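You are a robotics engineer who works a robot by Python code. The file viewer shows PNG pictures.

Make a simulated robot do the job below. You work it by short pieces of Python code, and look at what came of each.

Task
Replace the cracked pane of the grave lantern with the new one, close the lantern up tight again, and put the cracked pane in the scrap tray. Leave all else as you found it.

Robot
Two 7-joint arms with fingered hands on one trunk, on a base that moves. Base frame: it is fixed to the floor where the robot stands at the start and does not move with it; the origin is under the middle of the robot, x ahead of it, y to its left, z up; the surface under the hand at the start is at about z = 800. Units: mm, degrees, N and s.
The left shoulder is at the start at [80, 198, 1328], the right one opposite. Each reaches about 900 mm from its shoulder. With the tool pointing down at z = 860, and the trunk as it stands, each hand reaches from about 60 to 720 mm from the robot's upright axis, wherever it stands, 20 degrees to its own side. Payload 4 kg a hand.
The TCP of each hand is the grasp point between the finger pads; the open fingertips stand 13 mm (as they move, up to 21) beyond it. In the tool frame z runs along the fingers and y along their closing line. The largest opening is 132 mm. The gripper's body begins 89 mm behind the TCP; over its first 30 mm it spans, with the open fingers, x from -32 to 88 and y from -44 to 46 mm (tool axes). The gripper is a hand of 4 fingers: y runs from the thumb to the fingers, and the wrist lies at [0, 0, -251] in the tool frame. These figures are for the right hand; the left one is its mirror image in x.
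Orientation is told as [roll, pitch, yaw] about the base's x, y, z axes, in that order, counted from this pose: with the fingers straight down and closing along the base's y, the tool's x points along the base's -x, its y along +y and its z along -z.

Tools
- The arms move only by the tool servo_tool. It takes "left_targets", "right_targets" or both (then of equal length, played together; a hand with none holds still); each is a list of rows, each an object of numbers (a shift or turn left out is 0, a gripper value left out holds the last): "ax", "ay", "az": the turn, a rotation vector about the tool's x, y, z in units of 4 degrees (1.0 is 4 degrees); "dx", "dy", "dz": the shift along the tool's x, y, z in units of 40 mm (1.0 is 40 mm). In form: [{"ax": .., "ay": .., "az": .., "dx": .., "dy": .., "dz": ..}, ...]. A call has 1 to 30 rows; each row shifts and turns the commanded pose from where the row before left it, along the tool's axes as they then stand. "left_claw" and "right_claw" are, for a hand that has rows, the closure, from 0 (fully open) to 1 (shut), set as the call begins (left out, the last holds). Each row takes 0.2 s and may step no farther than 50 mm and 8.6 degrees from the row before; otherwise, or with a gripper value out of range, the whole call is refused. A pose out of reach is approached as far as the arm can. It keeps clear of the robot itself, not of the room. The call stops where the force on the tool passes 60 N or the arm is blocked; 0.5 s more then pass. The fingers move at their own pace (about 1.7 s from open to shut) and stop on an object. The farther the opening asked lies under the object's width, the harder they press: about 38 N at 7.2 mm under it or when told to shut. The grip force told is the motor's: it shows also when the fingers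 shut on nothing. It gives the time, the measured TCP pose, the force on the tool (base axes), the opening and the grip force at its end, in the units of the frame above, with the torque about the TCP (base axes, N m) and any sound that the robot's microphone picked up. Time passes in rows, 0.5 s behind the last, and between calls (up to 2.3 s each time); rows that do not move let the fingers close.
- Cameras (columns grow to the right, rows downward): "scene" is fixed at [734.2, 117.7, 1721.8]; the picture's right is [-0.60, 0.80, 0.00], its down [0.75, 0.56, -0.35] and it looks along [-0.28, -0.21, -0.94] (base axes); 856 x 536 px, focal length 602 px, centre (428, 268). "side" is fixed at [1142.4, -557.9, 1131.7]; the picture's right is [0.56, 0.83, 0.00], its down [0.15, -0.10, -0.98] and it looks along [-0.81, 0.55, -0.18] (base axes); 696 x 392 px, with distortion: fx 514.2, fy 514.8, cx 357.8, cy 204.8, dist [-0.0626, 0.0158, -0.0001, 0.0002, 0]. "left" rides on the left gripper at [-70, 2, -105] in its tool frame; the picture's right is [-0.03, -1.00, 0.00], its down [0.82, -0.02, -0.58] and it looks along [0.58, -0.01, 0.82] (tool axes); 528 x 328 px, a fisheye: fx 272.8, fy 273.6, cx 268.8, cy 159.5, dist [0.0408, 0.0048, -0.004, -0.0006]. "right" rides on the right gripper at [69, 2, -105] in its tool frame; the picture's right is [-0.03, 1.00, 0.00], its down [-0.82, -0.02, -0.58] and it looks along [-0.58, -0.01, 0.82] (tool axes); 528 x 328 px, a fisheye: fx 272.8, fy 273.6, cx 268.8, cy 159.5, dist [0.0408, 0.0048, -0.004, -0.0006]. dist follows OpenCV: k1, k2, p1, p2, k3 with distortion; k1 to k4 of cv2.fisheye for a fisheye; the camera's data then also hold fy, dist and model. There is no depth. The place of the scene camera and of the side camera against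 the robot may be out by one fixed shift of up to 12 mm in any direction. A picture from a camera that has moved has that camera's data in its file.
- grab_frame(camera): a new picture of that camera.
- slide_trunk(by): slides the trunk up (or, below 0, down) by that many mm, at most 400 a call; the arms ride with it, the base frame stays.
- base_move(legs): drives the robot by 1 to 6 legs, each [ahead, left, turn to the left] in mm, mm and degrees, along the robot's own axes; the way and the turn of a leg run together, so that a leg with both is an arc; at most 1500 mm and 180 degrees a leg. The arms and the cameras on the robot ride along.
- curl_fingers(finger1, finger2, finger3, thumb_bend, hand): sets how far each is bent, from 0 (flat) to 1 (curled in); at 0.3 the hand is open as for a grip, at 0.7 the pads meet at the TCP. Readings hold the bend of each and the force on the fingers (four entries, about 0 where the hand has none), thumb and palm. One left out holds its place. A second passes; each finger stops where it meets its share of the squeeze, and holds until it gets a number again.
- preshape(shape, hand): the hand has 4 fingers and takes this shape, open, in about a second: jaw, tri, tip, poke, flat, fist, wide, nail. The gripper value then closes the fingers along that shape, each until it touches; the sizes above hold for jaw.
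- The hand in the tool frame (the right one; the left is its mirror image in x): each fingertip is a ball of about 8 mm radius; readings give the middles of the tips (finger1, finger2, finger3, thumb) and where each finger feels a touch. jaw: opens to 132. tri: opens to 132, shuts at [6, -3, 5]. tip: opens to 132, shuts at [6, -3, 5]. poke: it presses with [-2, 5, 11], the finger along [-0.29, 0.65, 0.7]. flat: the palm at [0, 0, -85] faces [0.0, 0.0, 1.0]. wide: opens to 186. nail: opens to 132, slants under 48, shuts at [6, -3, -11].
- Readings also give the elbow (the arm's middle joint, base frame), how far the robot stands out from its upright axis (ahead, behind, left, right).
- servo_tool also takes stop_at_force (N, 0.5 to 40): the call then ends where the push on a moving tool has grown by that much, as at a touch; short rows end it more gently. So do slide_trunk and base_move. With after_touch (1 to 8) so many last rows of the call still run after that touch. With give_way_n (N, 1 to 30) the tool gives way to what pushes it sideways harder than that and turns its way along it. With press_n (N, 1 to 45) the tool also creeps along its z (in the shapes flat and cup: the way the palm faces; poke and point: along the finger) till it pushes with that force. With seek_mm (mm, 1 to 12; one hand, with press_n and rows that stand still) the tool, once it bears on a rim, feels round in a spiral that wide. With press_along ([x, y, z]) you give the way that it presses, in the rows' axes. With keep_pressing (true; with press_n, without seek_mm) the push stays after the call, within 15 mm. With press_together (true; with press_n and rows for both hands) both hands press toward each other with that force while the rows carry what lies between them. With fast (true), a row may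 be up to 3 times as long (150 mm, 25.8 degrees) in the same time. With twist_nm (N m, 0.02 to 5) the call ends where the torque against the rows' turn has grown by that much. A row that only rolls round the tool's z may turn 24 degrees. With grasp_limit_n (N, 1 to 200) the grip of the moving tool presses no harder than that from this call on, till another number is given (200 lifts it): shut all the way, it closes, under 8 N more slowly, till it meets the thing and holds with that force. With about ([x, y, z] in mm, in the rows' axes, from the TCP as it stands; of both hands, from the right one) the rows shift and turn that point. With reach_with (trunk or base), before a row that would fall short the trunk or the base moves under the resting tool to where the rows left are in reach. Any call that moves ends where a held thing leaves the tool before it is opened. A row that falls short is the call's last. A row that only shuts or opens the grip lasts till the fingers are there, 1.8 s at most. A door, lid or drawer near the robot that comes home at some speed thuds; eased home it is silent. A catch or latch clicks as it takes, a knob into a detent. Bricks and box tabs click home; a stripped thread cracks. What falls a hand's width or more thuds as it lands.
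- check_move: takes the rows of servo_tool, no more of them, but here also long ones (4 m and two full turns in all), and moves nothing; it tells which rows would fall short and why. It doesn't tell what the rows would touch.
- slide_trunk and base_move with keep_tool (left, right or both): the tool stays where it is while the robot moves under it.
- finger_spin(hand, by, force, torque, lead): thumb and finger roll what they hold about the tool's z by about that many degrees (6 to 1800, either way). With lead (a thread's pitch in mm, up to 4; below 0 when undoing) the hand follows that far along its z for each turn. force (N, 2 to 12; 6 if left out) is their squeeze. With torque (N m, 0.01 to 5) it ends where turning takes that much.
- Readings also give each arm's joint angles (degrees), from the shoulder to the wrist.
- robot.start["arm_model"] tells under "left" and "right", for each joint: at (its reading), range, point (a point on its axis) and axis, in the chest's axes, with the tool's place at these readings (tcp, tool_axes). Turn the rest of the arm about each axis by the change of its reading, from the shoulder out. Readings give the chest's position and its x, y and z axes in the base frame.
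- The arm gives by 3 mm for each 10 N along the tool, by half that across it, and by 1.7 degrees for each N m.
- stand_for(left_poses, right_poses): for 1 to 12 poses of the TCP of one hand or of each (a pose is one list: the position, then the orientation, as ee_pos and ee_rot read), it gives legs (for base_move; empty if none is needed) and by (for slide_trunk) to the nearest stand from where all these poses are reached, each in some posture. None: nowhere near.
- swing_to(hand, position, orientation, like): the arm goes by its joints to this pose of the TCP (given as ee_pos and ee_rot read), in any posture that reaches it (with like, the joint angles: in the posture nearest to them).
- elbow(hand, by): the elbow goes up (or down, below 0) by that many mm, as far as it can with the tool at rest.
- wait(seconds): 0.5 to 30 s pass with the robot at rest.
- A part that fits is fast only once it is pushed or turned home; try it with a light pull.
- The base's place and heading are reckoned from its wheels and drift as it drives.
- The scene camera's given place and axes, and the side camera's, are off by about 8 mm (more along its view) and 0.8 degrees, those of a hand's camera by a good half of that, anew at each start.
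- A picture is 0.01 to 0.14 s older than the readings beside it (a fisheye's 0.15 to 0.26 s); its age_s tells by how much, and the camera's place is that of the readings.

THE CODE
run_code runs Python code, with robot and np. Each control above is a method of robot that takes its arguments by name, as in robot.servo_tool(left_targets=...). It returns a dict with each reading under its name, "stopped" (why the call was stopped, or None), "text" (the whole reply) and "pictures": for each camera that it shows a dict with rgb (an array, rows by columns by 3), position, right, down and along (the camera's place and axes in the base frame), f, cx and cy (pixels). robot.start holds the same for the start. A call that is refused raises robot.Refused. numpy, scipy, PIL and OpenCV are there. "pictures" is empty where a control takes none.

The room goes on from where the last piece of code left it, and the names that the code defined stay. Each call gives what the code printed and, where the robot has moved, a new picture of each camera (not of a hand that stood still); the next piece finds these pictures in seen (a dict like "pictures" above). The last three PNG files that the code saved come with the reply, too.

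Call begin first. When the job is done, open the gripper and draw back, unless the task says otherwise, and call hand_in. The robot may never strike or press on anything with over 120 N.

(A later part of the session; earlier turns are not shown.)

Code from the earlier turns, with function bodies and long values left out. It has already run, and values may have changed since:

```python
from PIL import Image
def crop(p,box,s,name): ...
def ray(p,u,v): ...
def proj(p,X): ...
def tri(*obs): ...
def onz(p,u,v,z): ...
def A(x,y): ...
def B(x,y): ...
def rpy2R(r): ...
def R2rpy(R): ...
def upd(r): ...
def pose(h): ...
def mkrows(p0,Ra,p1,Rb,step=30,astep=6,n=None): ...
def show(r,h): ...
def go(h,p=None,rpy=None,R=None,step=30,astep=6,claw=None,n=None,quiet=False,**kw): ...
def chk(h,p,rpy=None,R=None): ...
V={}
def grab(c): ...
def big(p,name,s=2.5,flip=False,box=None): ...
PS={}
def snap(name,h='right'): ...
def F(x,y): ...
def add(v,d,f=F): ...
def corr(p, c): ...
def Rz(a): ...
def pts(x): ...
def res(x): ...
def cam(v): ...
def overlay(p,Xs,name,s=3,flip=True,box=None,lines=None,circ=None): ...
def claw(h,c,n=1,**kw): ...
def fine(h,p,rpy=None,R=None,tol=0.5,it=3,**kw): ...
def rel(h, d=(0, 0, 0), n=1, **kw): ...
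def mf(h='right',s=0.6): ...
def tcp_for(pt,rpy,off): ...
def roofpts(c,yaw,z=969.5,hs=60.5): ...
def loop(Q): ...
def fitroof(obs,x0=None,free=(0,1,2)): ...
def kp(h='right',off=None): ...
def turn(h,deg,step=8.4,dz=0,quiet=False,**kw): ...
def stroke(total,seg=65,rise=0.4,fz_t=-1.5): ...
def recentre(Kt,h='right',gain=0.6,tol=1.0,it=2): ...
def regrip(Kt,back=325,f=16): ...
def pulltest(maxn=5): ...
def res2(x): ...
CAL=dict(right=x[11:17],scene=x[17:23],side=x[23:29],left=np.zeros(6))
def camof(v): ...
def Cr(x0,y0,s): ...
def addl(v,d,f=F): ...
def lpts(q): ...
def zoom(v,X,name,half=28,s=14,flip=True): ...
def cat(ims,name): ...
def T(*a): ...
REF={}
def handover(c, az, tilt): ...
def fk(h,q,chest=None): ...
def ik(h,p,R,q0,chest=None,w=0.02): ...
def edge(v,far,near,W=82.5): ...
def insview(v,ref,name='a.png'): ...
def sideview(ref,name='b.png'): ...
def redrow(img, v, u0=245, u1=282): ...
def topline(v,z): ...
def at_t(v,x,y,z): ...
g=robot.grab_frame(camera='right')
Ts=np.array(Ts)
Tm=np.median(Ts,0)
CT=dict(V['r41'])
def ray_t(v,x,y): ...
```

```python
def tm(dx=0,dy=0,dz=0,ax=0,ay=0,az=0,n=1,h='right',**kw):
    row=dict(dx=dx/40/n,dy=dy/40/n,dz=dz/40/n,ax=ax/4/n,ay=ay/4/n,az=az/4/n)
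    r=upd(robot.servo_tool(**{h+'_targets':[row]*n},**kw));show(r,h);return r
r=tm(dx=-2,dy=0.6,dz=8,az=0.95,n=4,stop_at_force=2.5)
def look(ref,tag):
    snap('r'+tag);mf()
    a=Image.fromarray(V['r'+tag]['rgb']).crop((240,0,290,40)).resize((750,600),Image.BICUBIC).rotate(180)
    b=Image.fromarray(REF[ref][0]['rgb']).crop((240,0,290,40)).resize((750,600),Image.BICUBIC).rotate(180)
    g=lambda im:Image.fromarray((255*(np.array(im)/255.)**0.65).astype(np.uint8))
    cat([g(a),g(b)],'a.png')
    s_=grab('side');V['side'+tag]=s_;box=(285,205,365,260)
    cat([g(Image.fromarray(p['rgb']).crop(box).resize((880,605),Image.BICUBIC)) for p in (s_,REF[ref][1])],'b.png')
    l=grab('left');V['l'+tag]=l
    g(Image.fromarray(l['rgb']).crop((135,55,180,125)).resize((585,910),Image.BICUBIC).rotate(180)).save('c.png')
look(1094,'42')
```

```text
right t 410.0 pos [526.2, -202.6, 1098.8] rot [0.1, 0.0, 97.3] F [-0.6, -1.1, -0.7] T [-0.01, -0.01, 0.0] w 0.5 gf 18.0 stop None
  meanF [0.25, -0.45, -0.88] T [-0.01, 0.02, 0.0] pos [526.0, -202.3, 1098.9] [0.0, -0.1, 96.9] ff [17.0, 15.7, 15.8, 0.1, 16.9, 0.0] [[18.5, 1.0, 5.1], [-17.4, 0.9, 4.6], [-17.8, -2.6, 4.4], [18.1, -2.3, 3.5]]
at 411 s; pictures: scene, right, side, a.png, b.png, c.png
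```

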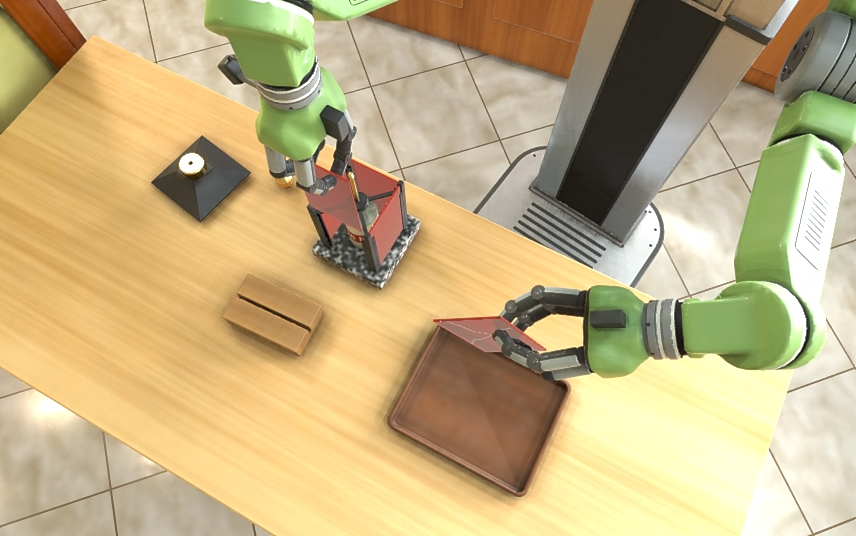

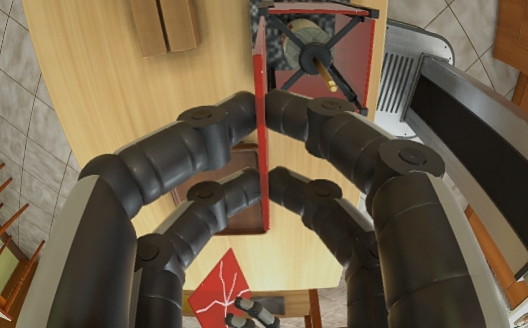

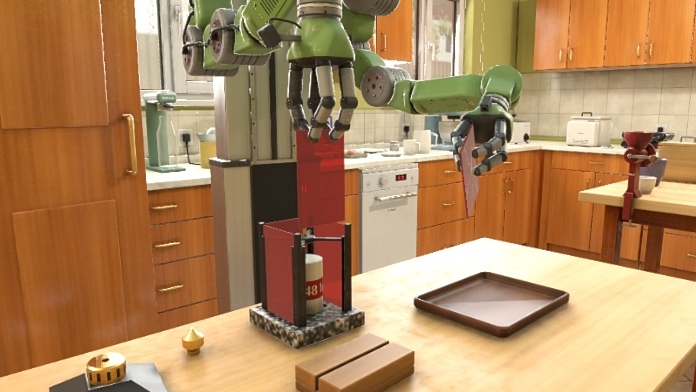

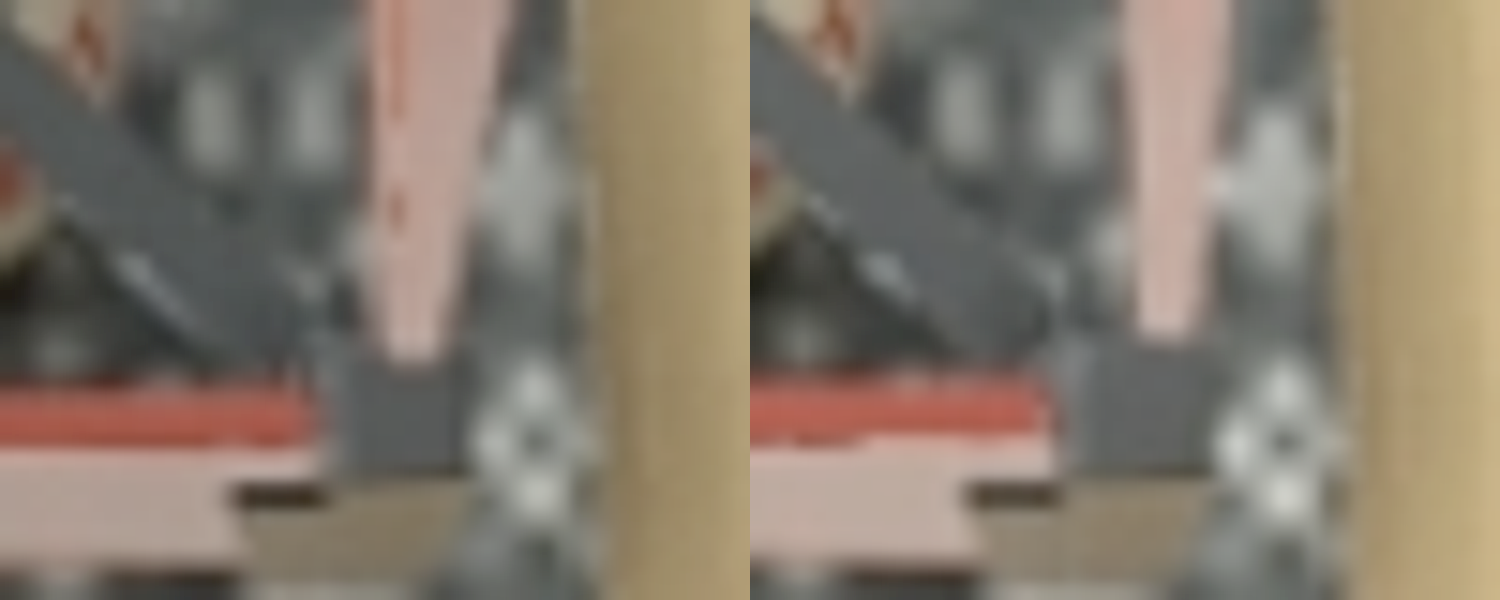

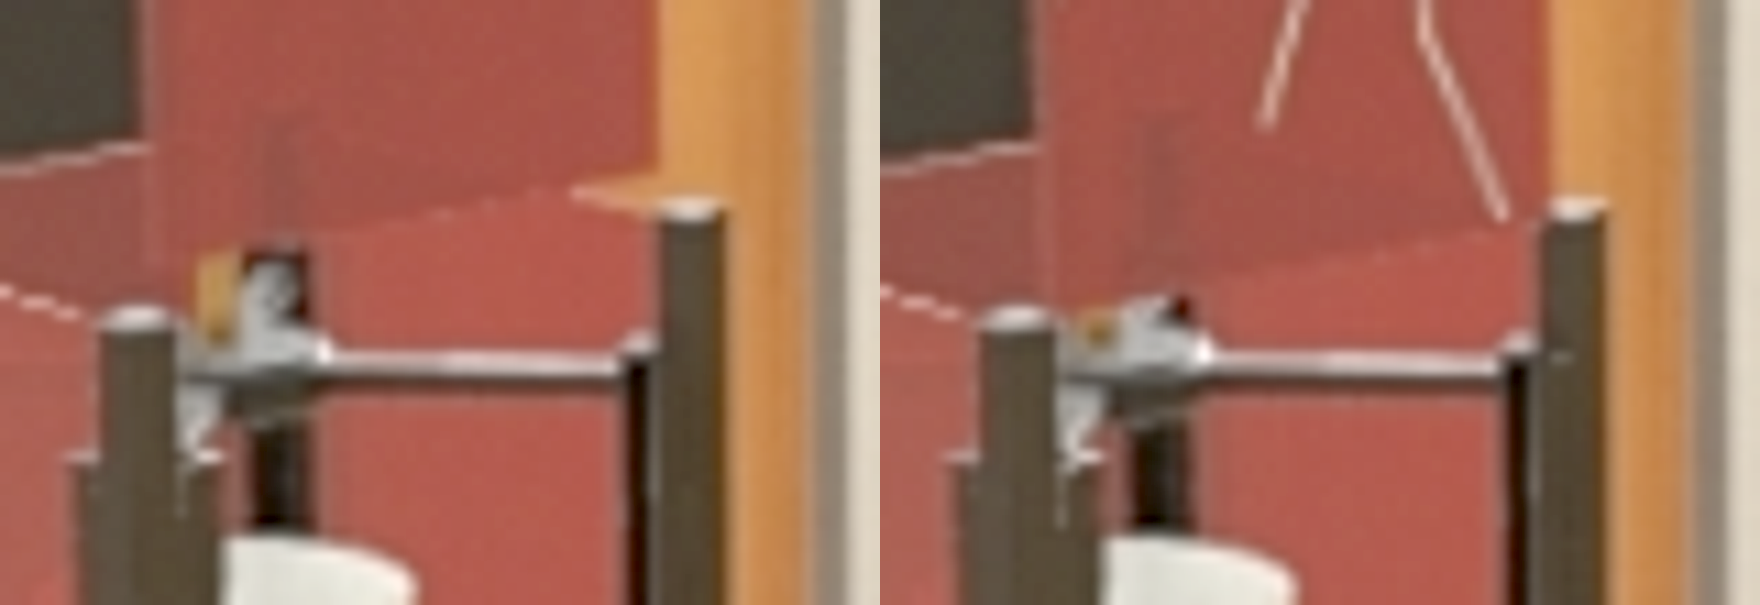

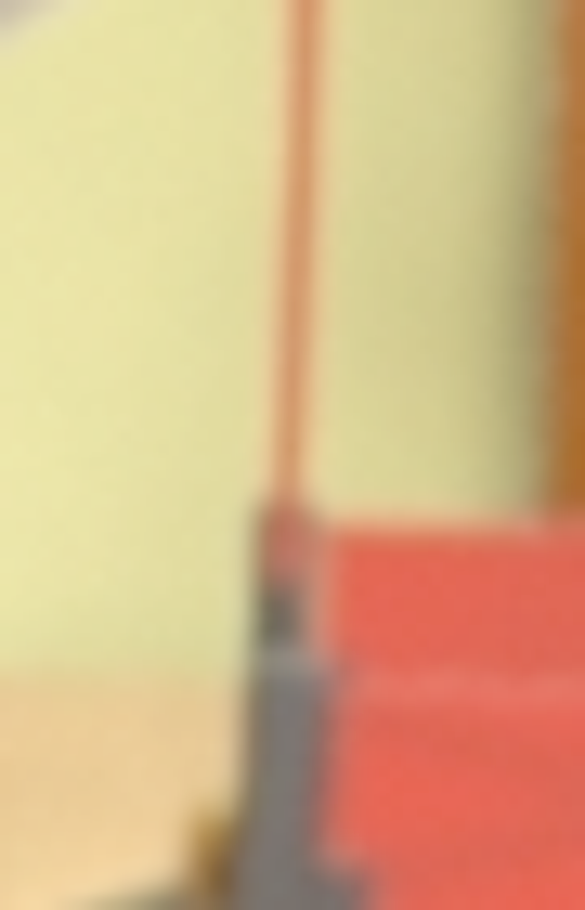

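```python
r=tm(dx=-2.7,dy=0.4,dz=2,n=3,stop_at_force=2.5)
look(1094,'43')
```

```text
right t 412.2 pos [524.0, -198.7, 1097.3] rot [0.0, 0.0, 96.9] F [-0.6, -0.2, -0.6] T [0.0, 0.03, -0.05] w 0.5 gf 17.8 stop None
  meanF [-0.1, 0.08, -1.17] T [0.02, 0.02, 0.01] pos [524.1, -198.8, 1097.4] [0.0, -0.1, 96.9] ff [17.0, 15.8, 15.9, 0.1, 16.8, 0.0] [[18.0, 0.9, 5.1], [-17.5, 1.3, 5.4], [-17.4, -1.6, 3.6], [17.9, -2.1, 3.7]]
at 413 s; pictures: scene, right, side, a.png, b.png, c.png
```

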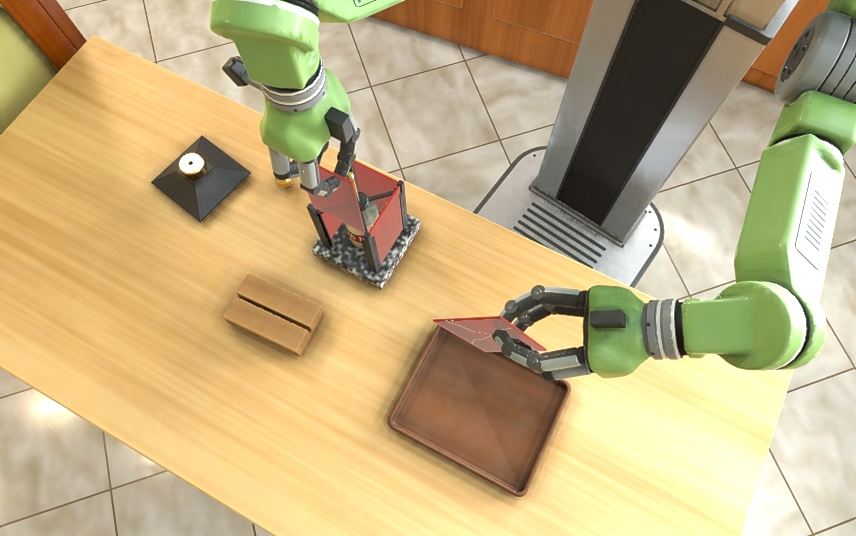

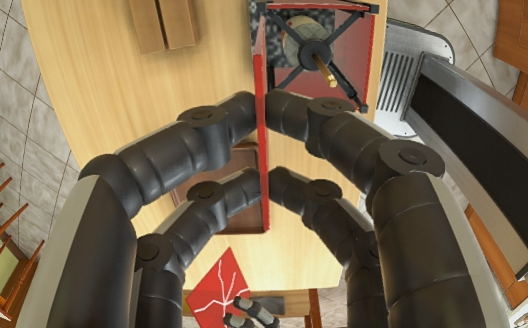

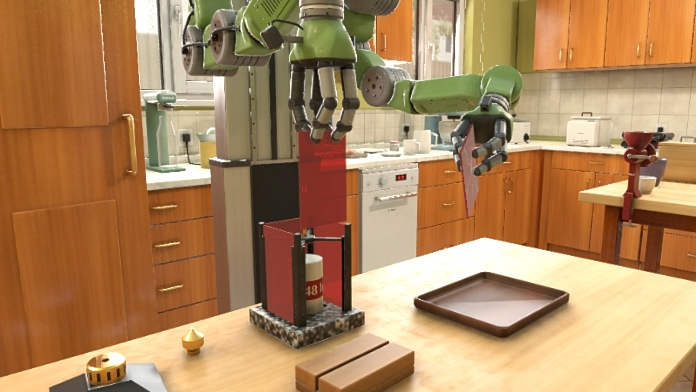

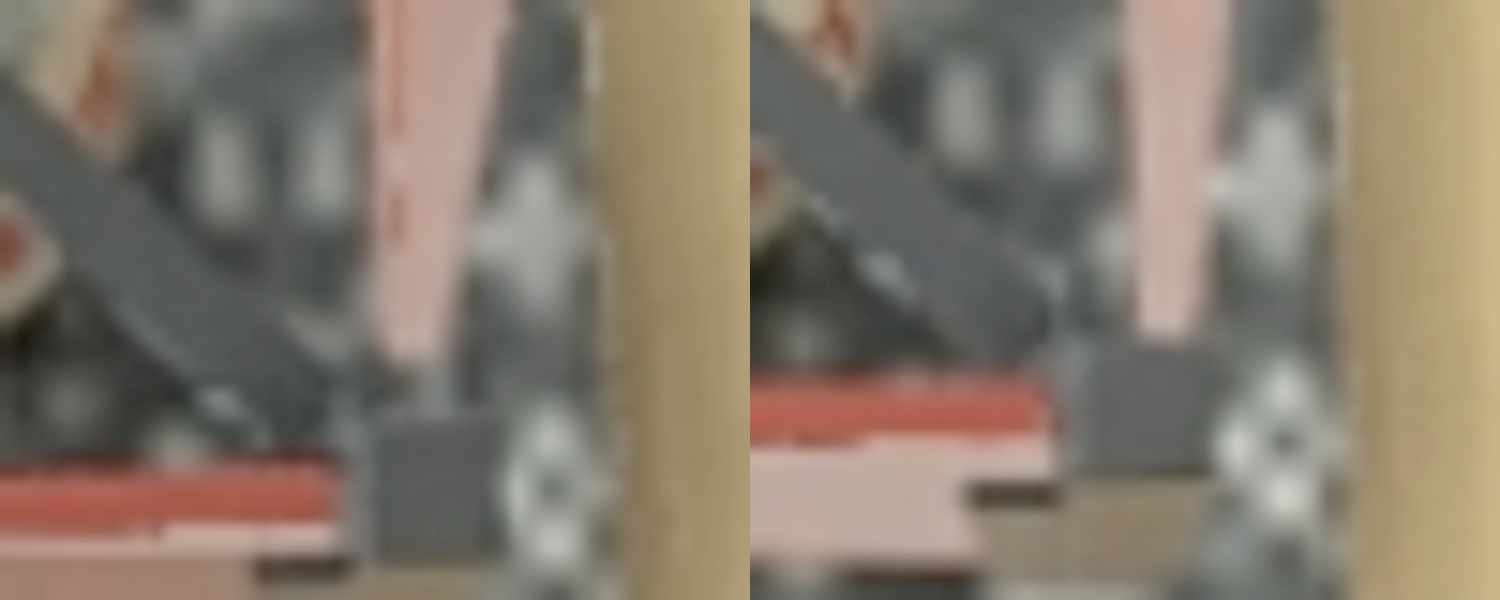

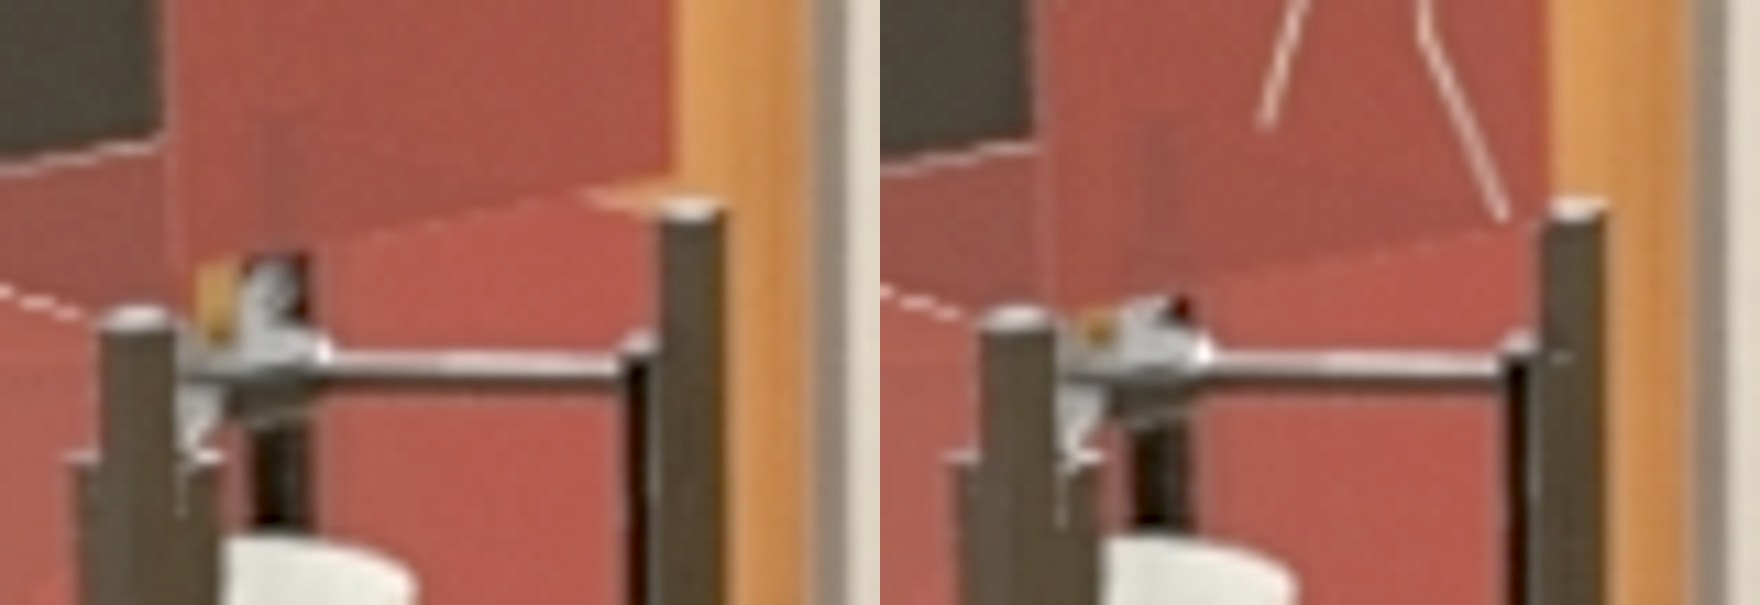

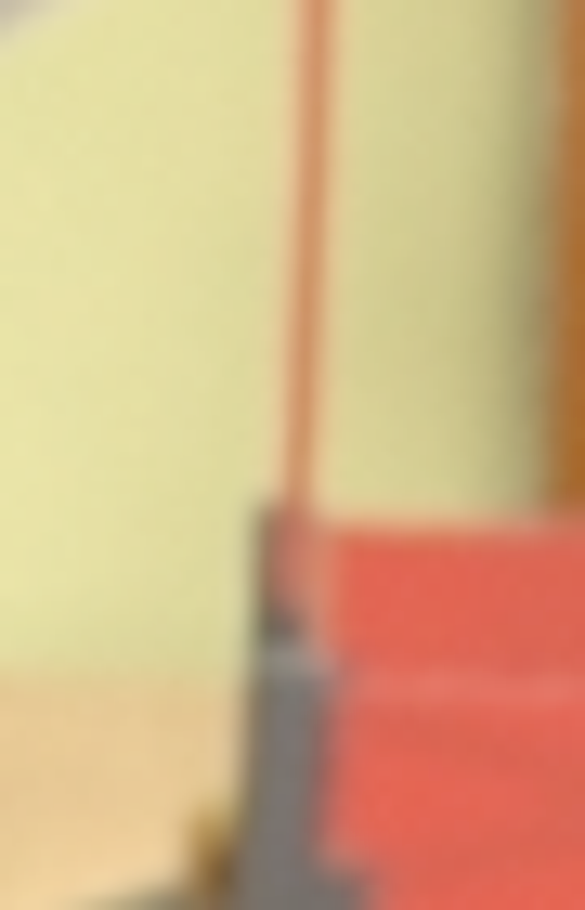

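```python
r=tm(dx=1.0,dy=-0.8,dz=1,n=2,stop_at_force=2.5)
r=tm(dz=9,n=9,stop_at_force=2.5)
look(1082,'44')
```

```text
right t 414.0 pos [527.2, -199.3, 1095.4] rot [0.0, 0.0, 96.9] F [1.2, -0.3, -0.2] T [0.02, -0.02, 0.03] w 0.5 gf 18.2 stop None
right t 416.2 pos [527.0, -199.4, 1086.6] rot [0.0, -0.1, 96.9] F [0.2, -0.1, -1.4] T [0.02, 0.01, -0.02] w 0.5 gf 17.9 stop None
  meanF [0.07, -0.05, -0.74] T [-0.01, 0.03, 0.02] pos [527.1, -199.5, 1086.9] [0.0, -0.1, 96.9] ff [17.0, 15.8, 15.9, 0.1, 17.0, 0.0] [[17.6, 2.2, 4.3], [-18.2, 1.0, 5.8], [-18.1, -2.5, 4.5], [17.7, -2.3, 4.1]]
at 417 s; pictures: scene, right, side, a.png, b.png, c.png
```

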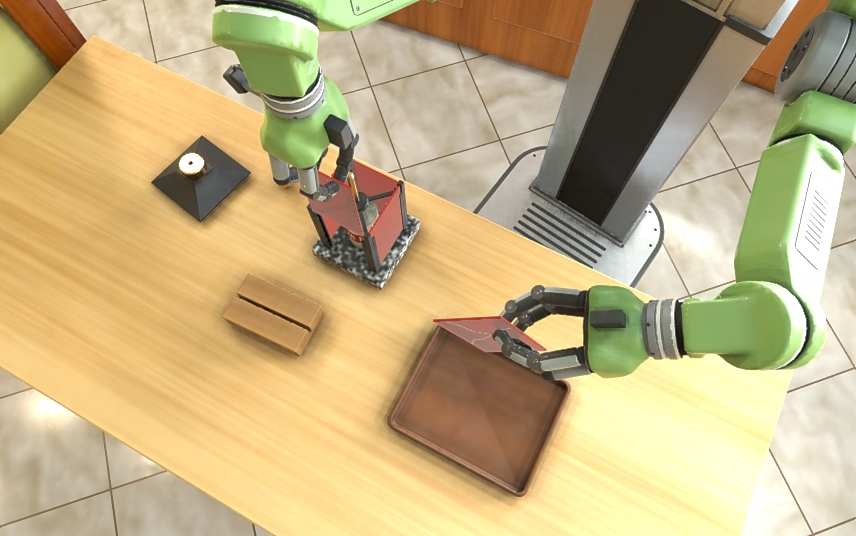

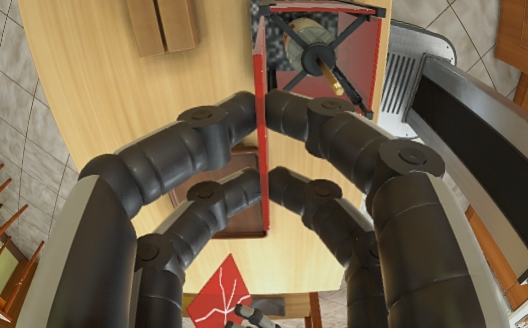

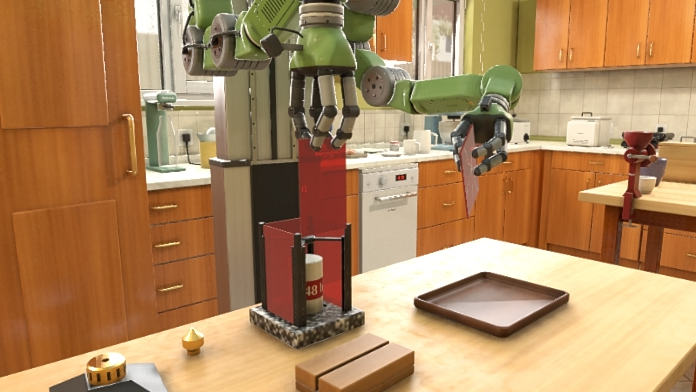

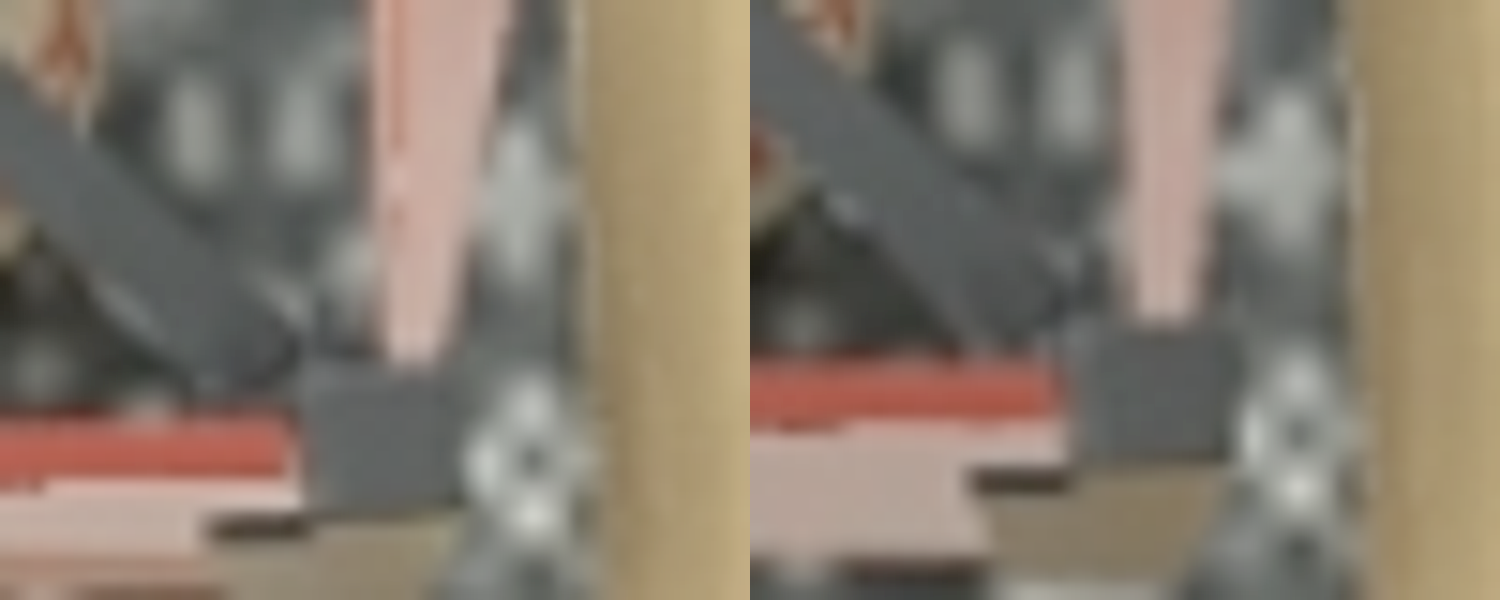

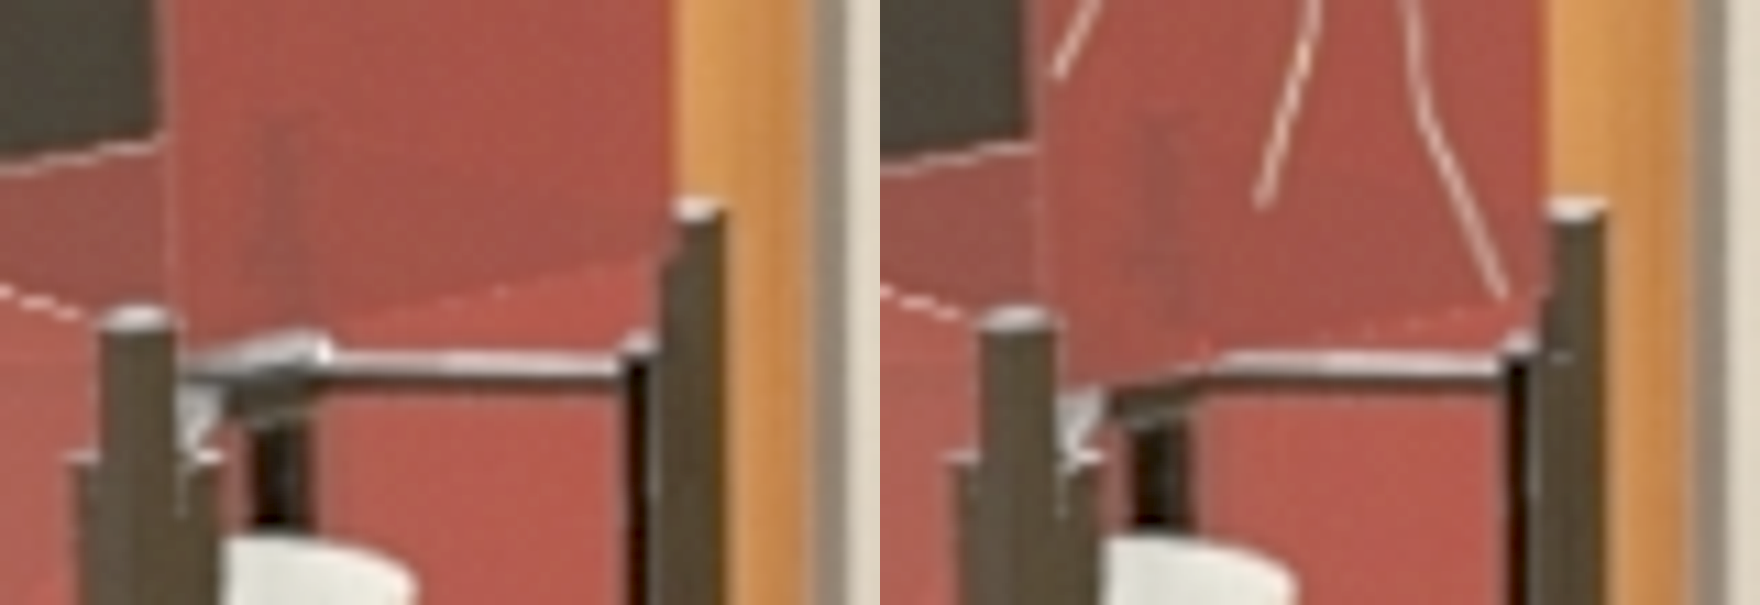

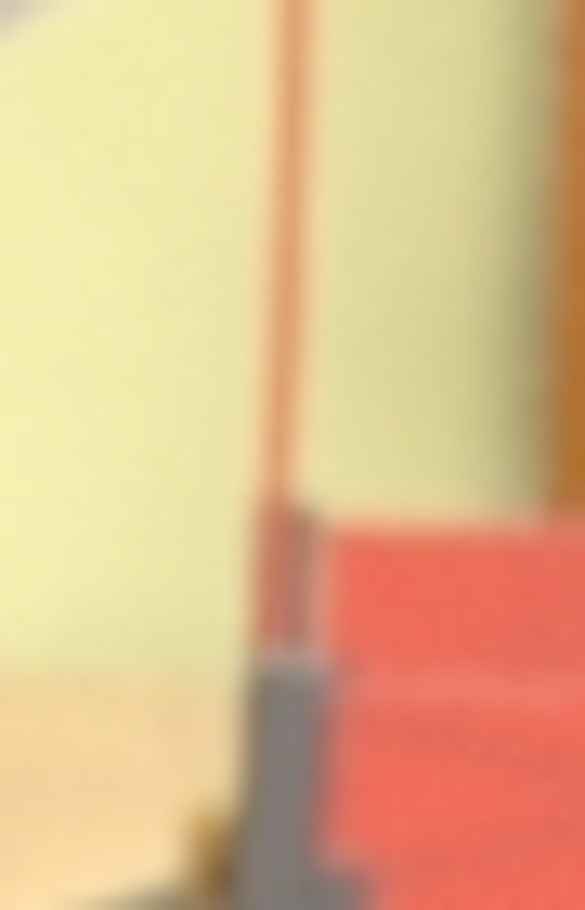

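```python
r=tm(dy=0.4,dz=5,n=5,stop_at_force=2.5)
look(1082,'45')
```

```text
right t 418.7 pos [525.6, -199.7, 1082.6] rot [0.0, 0.0, 96.9] F [-0.3, 0.1, -1.1] T [0.0, -0.01, -0.03] w 0.5 gf 17.9 stop None
  meanF [-0.01, 0.2, -0.98] T [-0.02, -0.01, -0.04] pos [525.8, -199.9, 1082.6] [0.0, 0.0, 96.9] ff [17.2, 15.7, 15.8, 0.0, 16.9, 0.0] [[18.3, 0.8, 5.0], [-18.4, 1.2, 3.6], [-17.8, -2.0, 4.3], [19.0, -2.2, 3.8]]
at 420 s; pictures: scene, right, side, a.png, b.png, c.png
```

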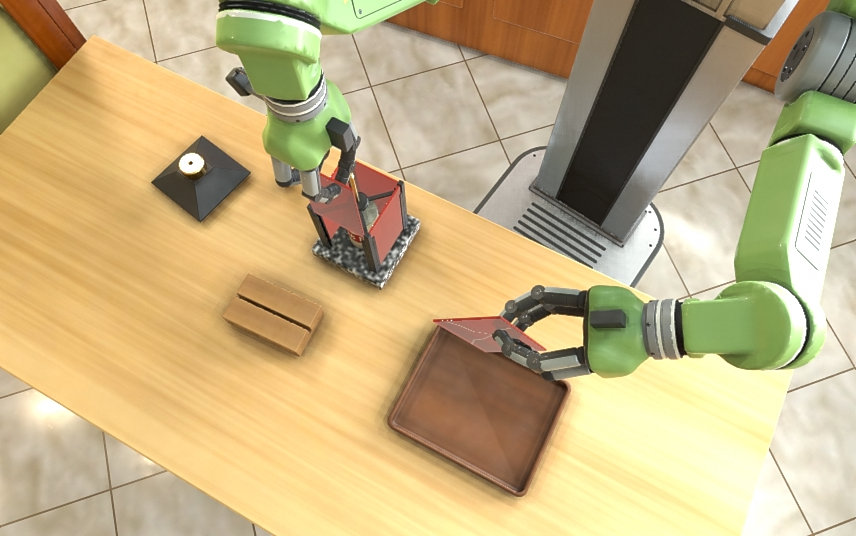

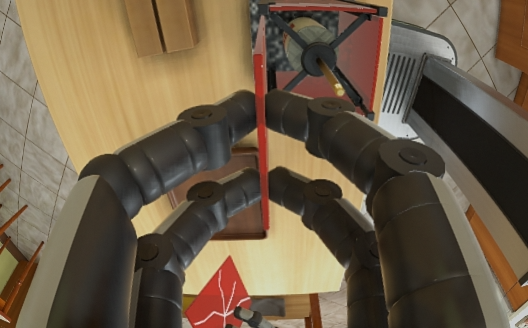

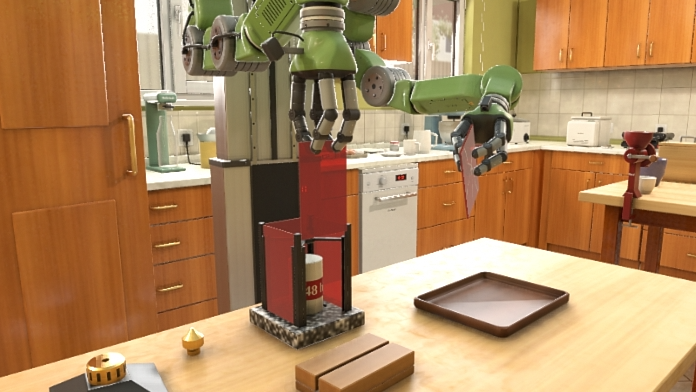

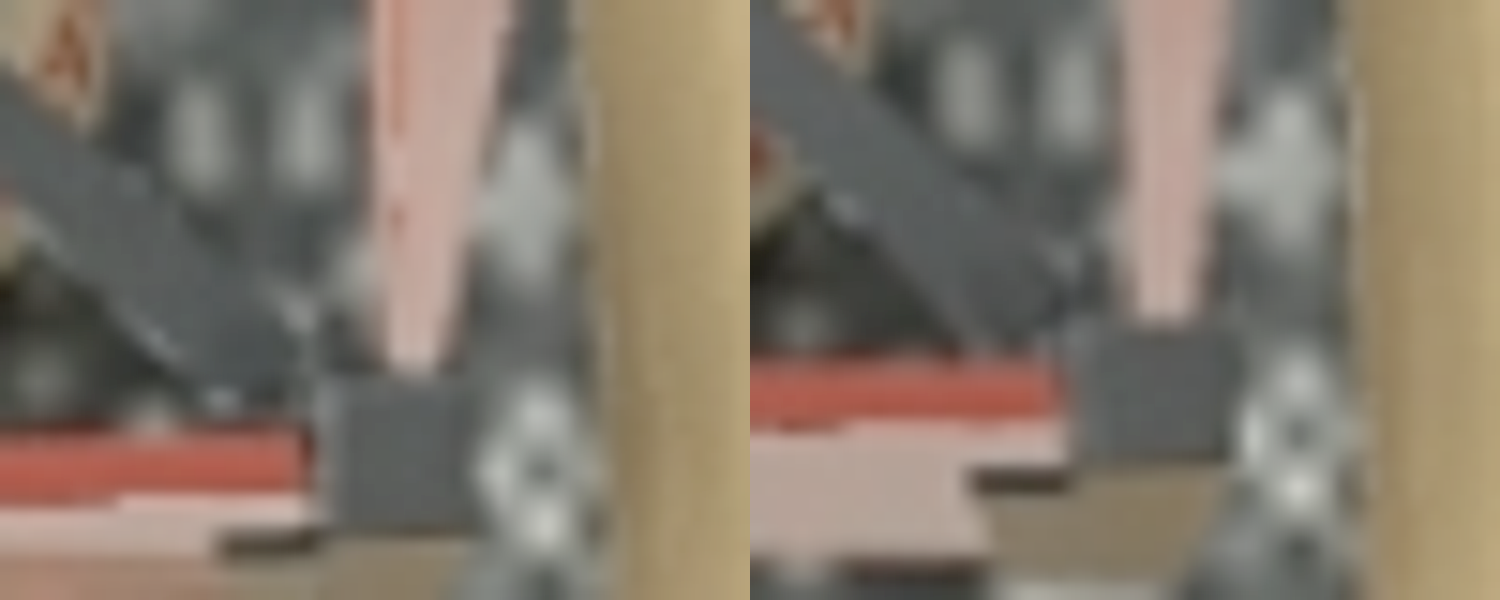

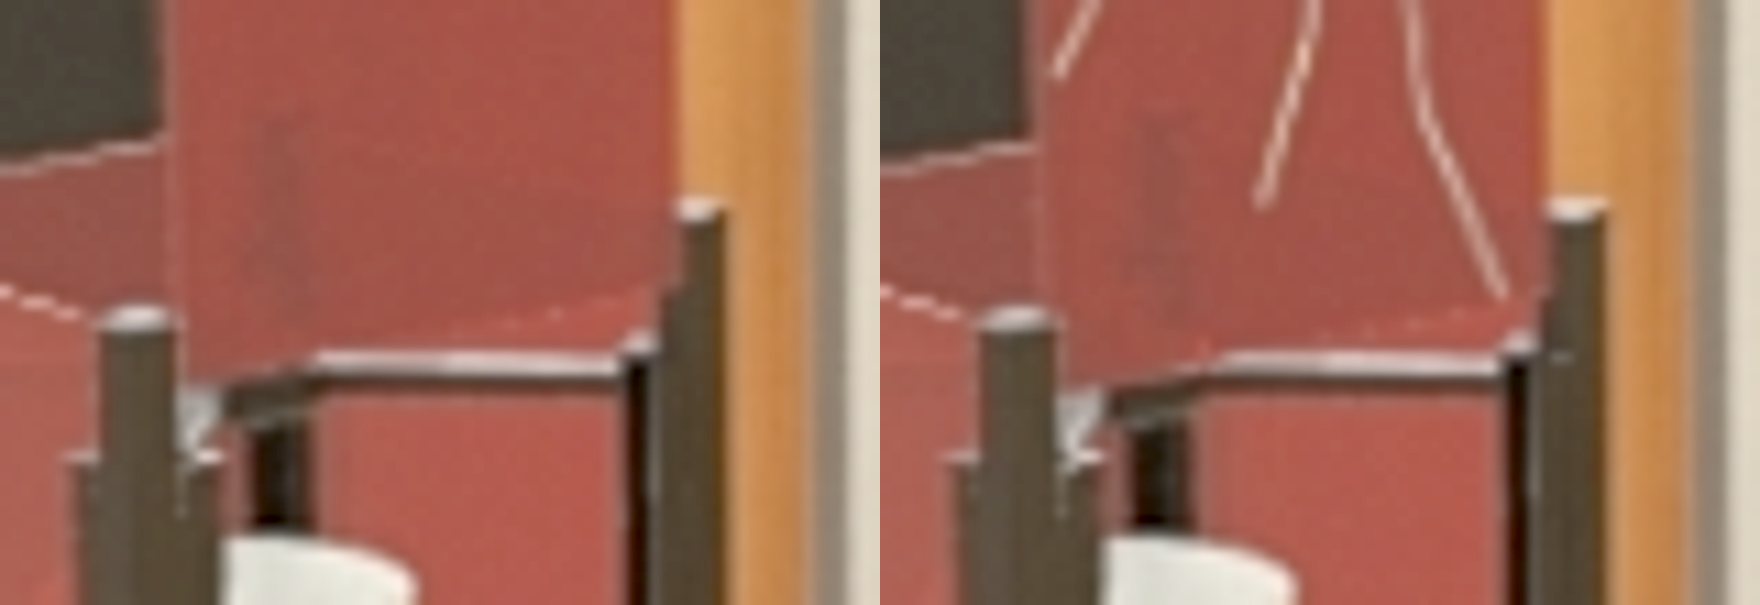

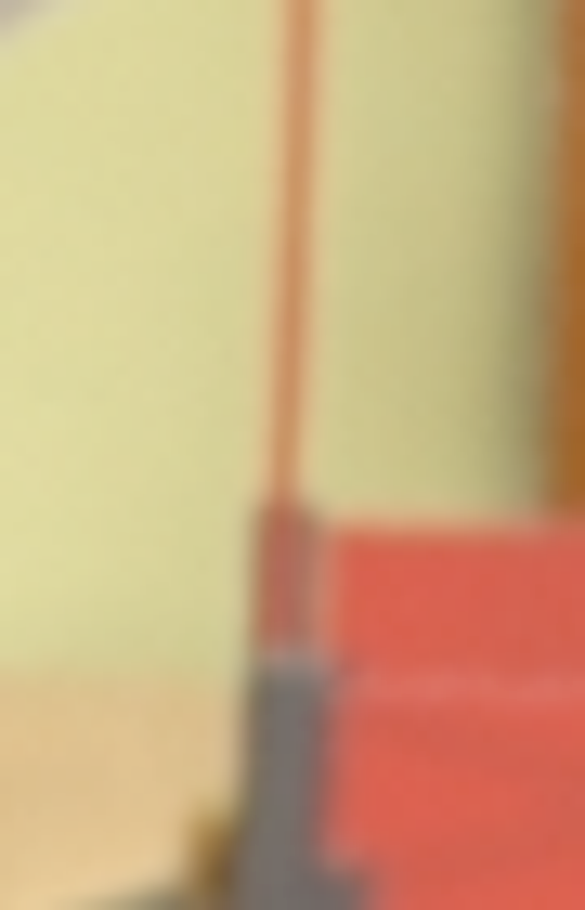

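```python
r=tm(dy=0.5,dz=3,n=3,stop_at_force=2.5)
if not r['stopped']: r=tm(dz=10,n=12,stop_at_force=2.5)
look(1071,'46')
```

```text
right t 420.7 pos [526.2, -201.5, 1078.3] rot [0.0, 0.0, 96.9] F [0.5, 1.1, -1.1] T [-0.02, -0.03, 0.03] w 0.4 gf 17.9 stop None
right t 423.4 pos [525.4, -200.0, 1068.8] rot [0.0, 0.0, 96.9] F [0.6, -0.6, -1.6] T [0.0, 0.02, 0.0] w 0.4 gf 17.5 stop None
  meanF [-0.37, -0.2, -0.64] T [0.04, -0.02, -0.02] pos [525.4, -199.9, 1068.9] [0.0, -0.1, 96.9] ff [17.1, 15.7, 16.2, 0.0, 16.7, 0.0] [[18.7, 1.1, 5.1], [-18.0, 0.6, 3.4], [-17.8, -2.1, 3.4], [19.1, -2.2, 4.9]]
at 425 s; pictures: scene, right, side, a.png, b.png, c.png
```

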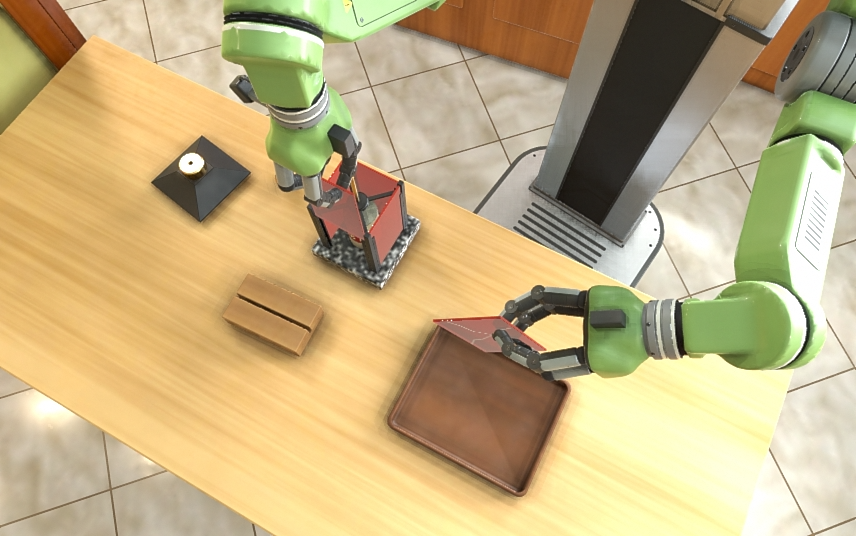

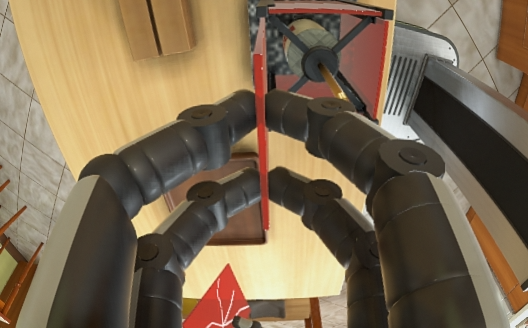

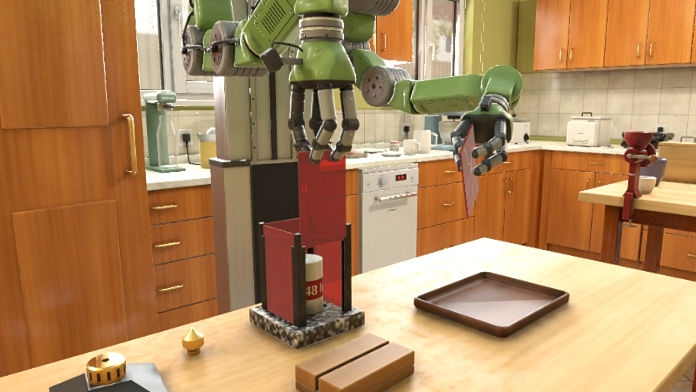

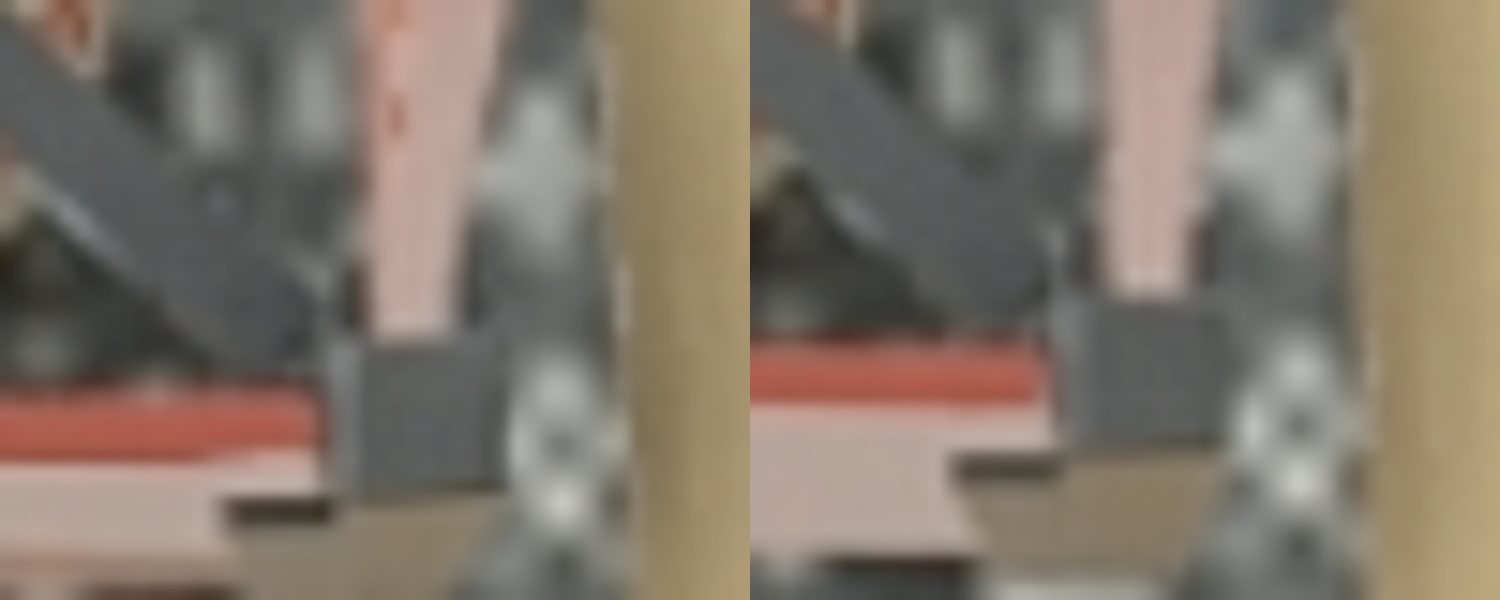

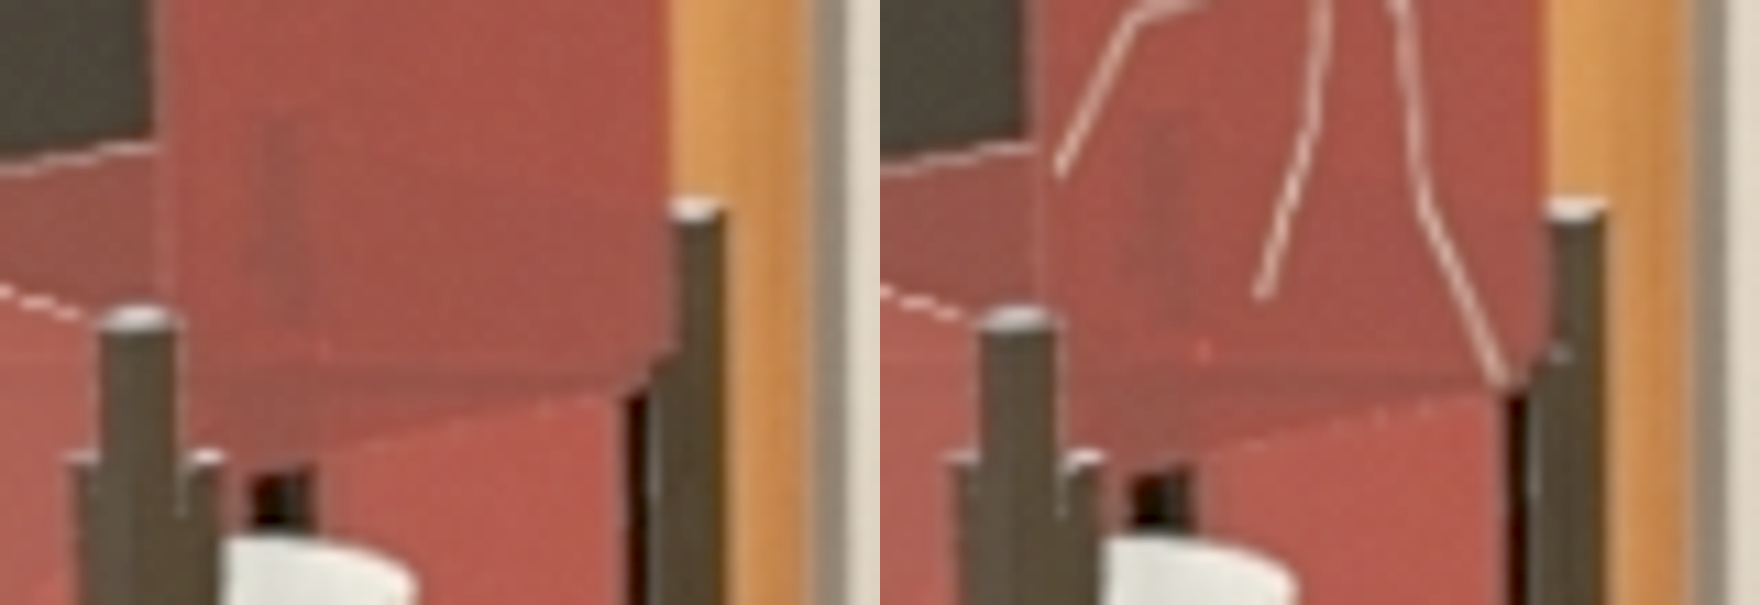

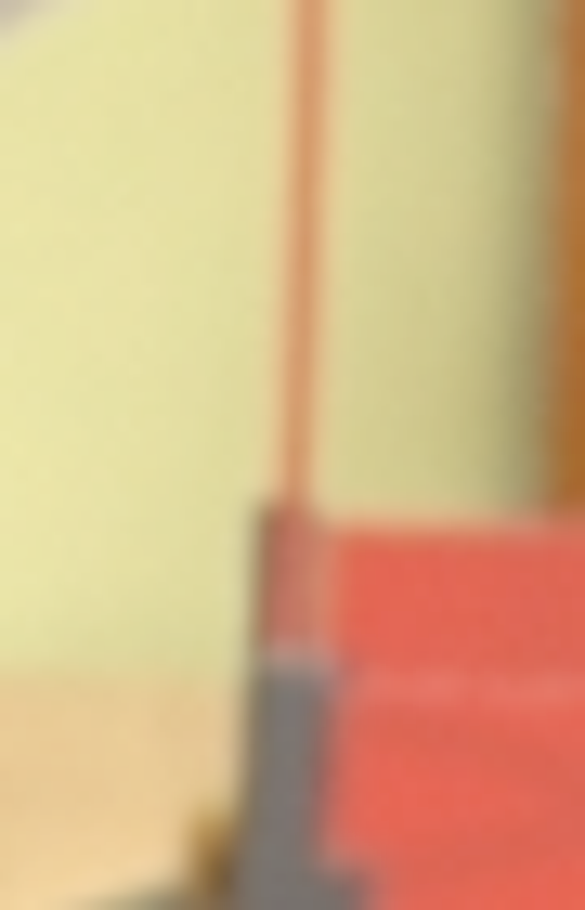

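```python
for dz in [20,25,25,20,14]:
    r=rel('right',(0,0,-dz),n=dz//3,stop_at_force=3.5);st=r['stopped'];r=mf()
    if st or np.linalg.norm(r['right_mean force'])>3.5:break
snap('r47');big(V['r47'],'a.png',3,True)
crop(grab('side'),(240,150,380,360),5,'c.png')
```

```text
right t 426.1 pos [526.2, -198.4, 1050.4] rot [0.0, 0.0, 96.9] F [-0.7, -0.9, -1.4] T [-0.02, -0.01, 0.01] w 0.3 gf 18.3 stop None
  meanF [-0.17, -0.37, -0.51] T [-0.04, 0.05, 0.0] pos [526.2, -198.4, 1050.4] [0.0, 0.0, 96.9] ff [16.8, 15.6, 15.5, 0.0, 17.0, 0.1] [[17.7, 0.7, 4.6], [-18.4, 0.5, 5.0], [-18.0, -2.2, 3.4], [17.9, -1.8, 4.8]]
right t 428.7 pos [525.5, -200.0, 1023.5] rot [0.1, -0.1, 96.9] F [-0.3, -0.5, -0.2] T [-0.03, -0.01, -0.02] w 0.3 gf 17.6 stop None
  meanF [-0.14, -0.25, -0.86] T [0.01, -0.01, 0.0] pos [525.6, -200.0, 1023.6] [0.1, 0.0, 96.7] ff [16.6, 15.8, 15.4, 0.1, 16.9, 0.1] [[17.7, 1.5, 5.5], [-17.5, 0.9, 3.6], [-18.3, -2.2, 4.0], [18.7, -1.7, 5.1]]
right t 431.4 pos [523.7, -199.3, 999.3] rot [0.2, 0.0, 96.8] F [0.6, 0.7, 0.0] T [-0.02, -0.07, 0.01] w 0.3 gf 18.1 stop None
  meanF [0.67, 0.07, -0.86] T [-0.01, -0.02, 0.05] pos [523.7, -199.2, 999.3] [0.2, 0.0, 96.8] ff [16.1, 16.0, 15.2, 0.0, 17.7, 0.0] [[18.3, 0.6, 4.8], [-18.8, 0.9, 4.4], [-18.0, -2.5, 3.4], [19.3, -1.8, 5.0]]
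right t 433.6 pos [524.3, -199.8, 980.1] rot [0.2, 0.0, 96.8] F [1.7, 0.1, 0.5] T [-0.01, -0.03, 0.06] w 0.3 gf 17.9 stop None
  meanF [1.26, -0.34, -0.37] T [-0.02, -0.04, 0.04] pos [524.2, -199.7, 980.0] [0.2, 0.0, 96.9] ff [16.0, 15.9, 15.3, 0.0, 18.3, 0.0] [[17.2, 0.3, 4.4], [-18.7, 0.9, 3.8], [-17.7, -1.9, 4.0], [19.5, -2.7, 4.8]]
right t 435.4 pos [525.3, -199.5, 966.3] rot [0.1, -0.2, 96.8] F [-0.2, 0.3, -0.5] T [0.02, 0.0, -0.05] w 0.3 gf 17.8 stop None
  meanF [-0.02, 0.3, -0.7] T [-0.03, 0.01, -0.02] pos [525.3, -199.7, 966.3] [0.1, -0.2, 96.8] ff [17.0, 15.7, 15.7, 0.0, 16.9, 0.1] [[18.5, 0.8, 4.6], [-18.0, 0.4, 3.6], [-17.7, -1.5, 3.6], [18.9, -2.3, 6.4]]
at 436 s; pictures: scene, right, side, a.png, c.png
```

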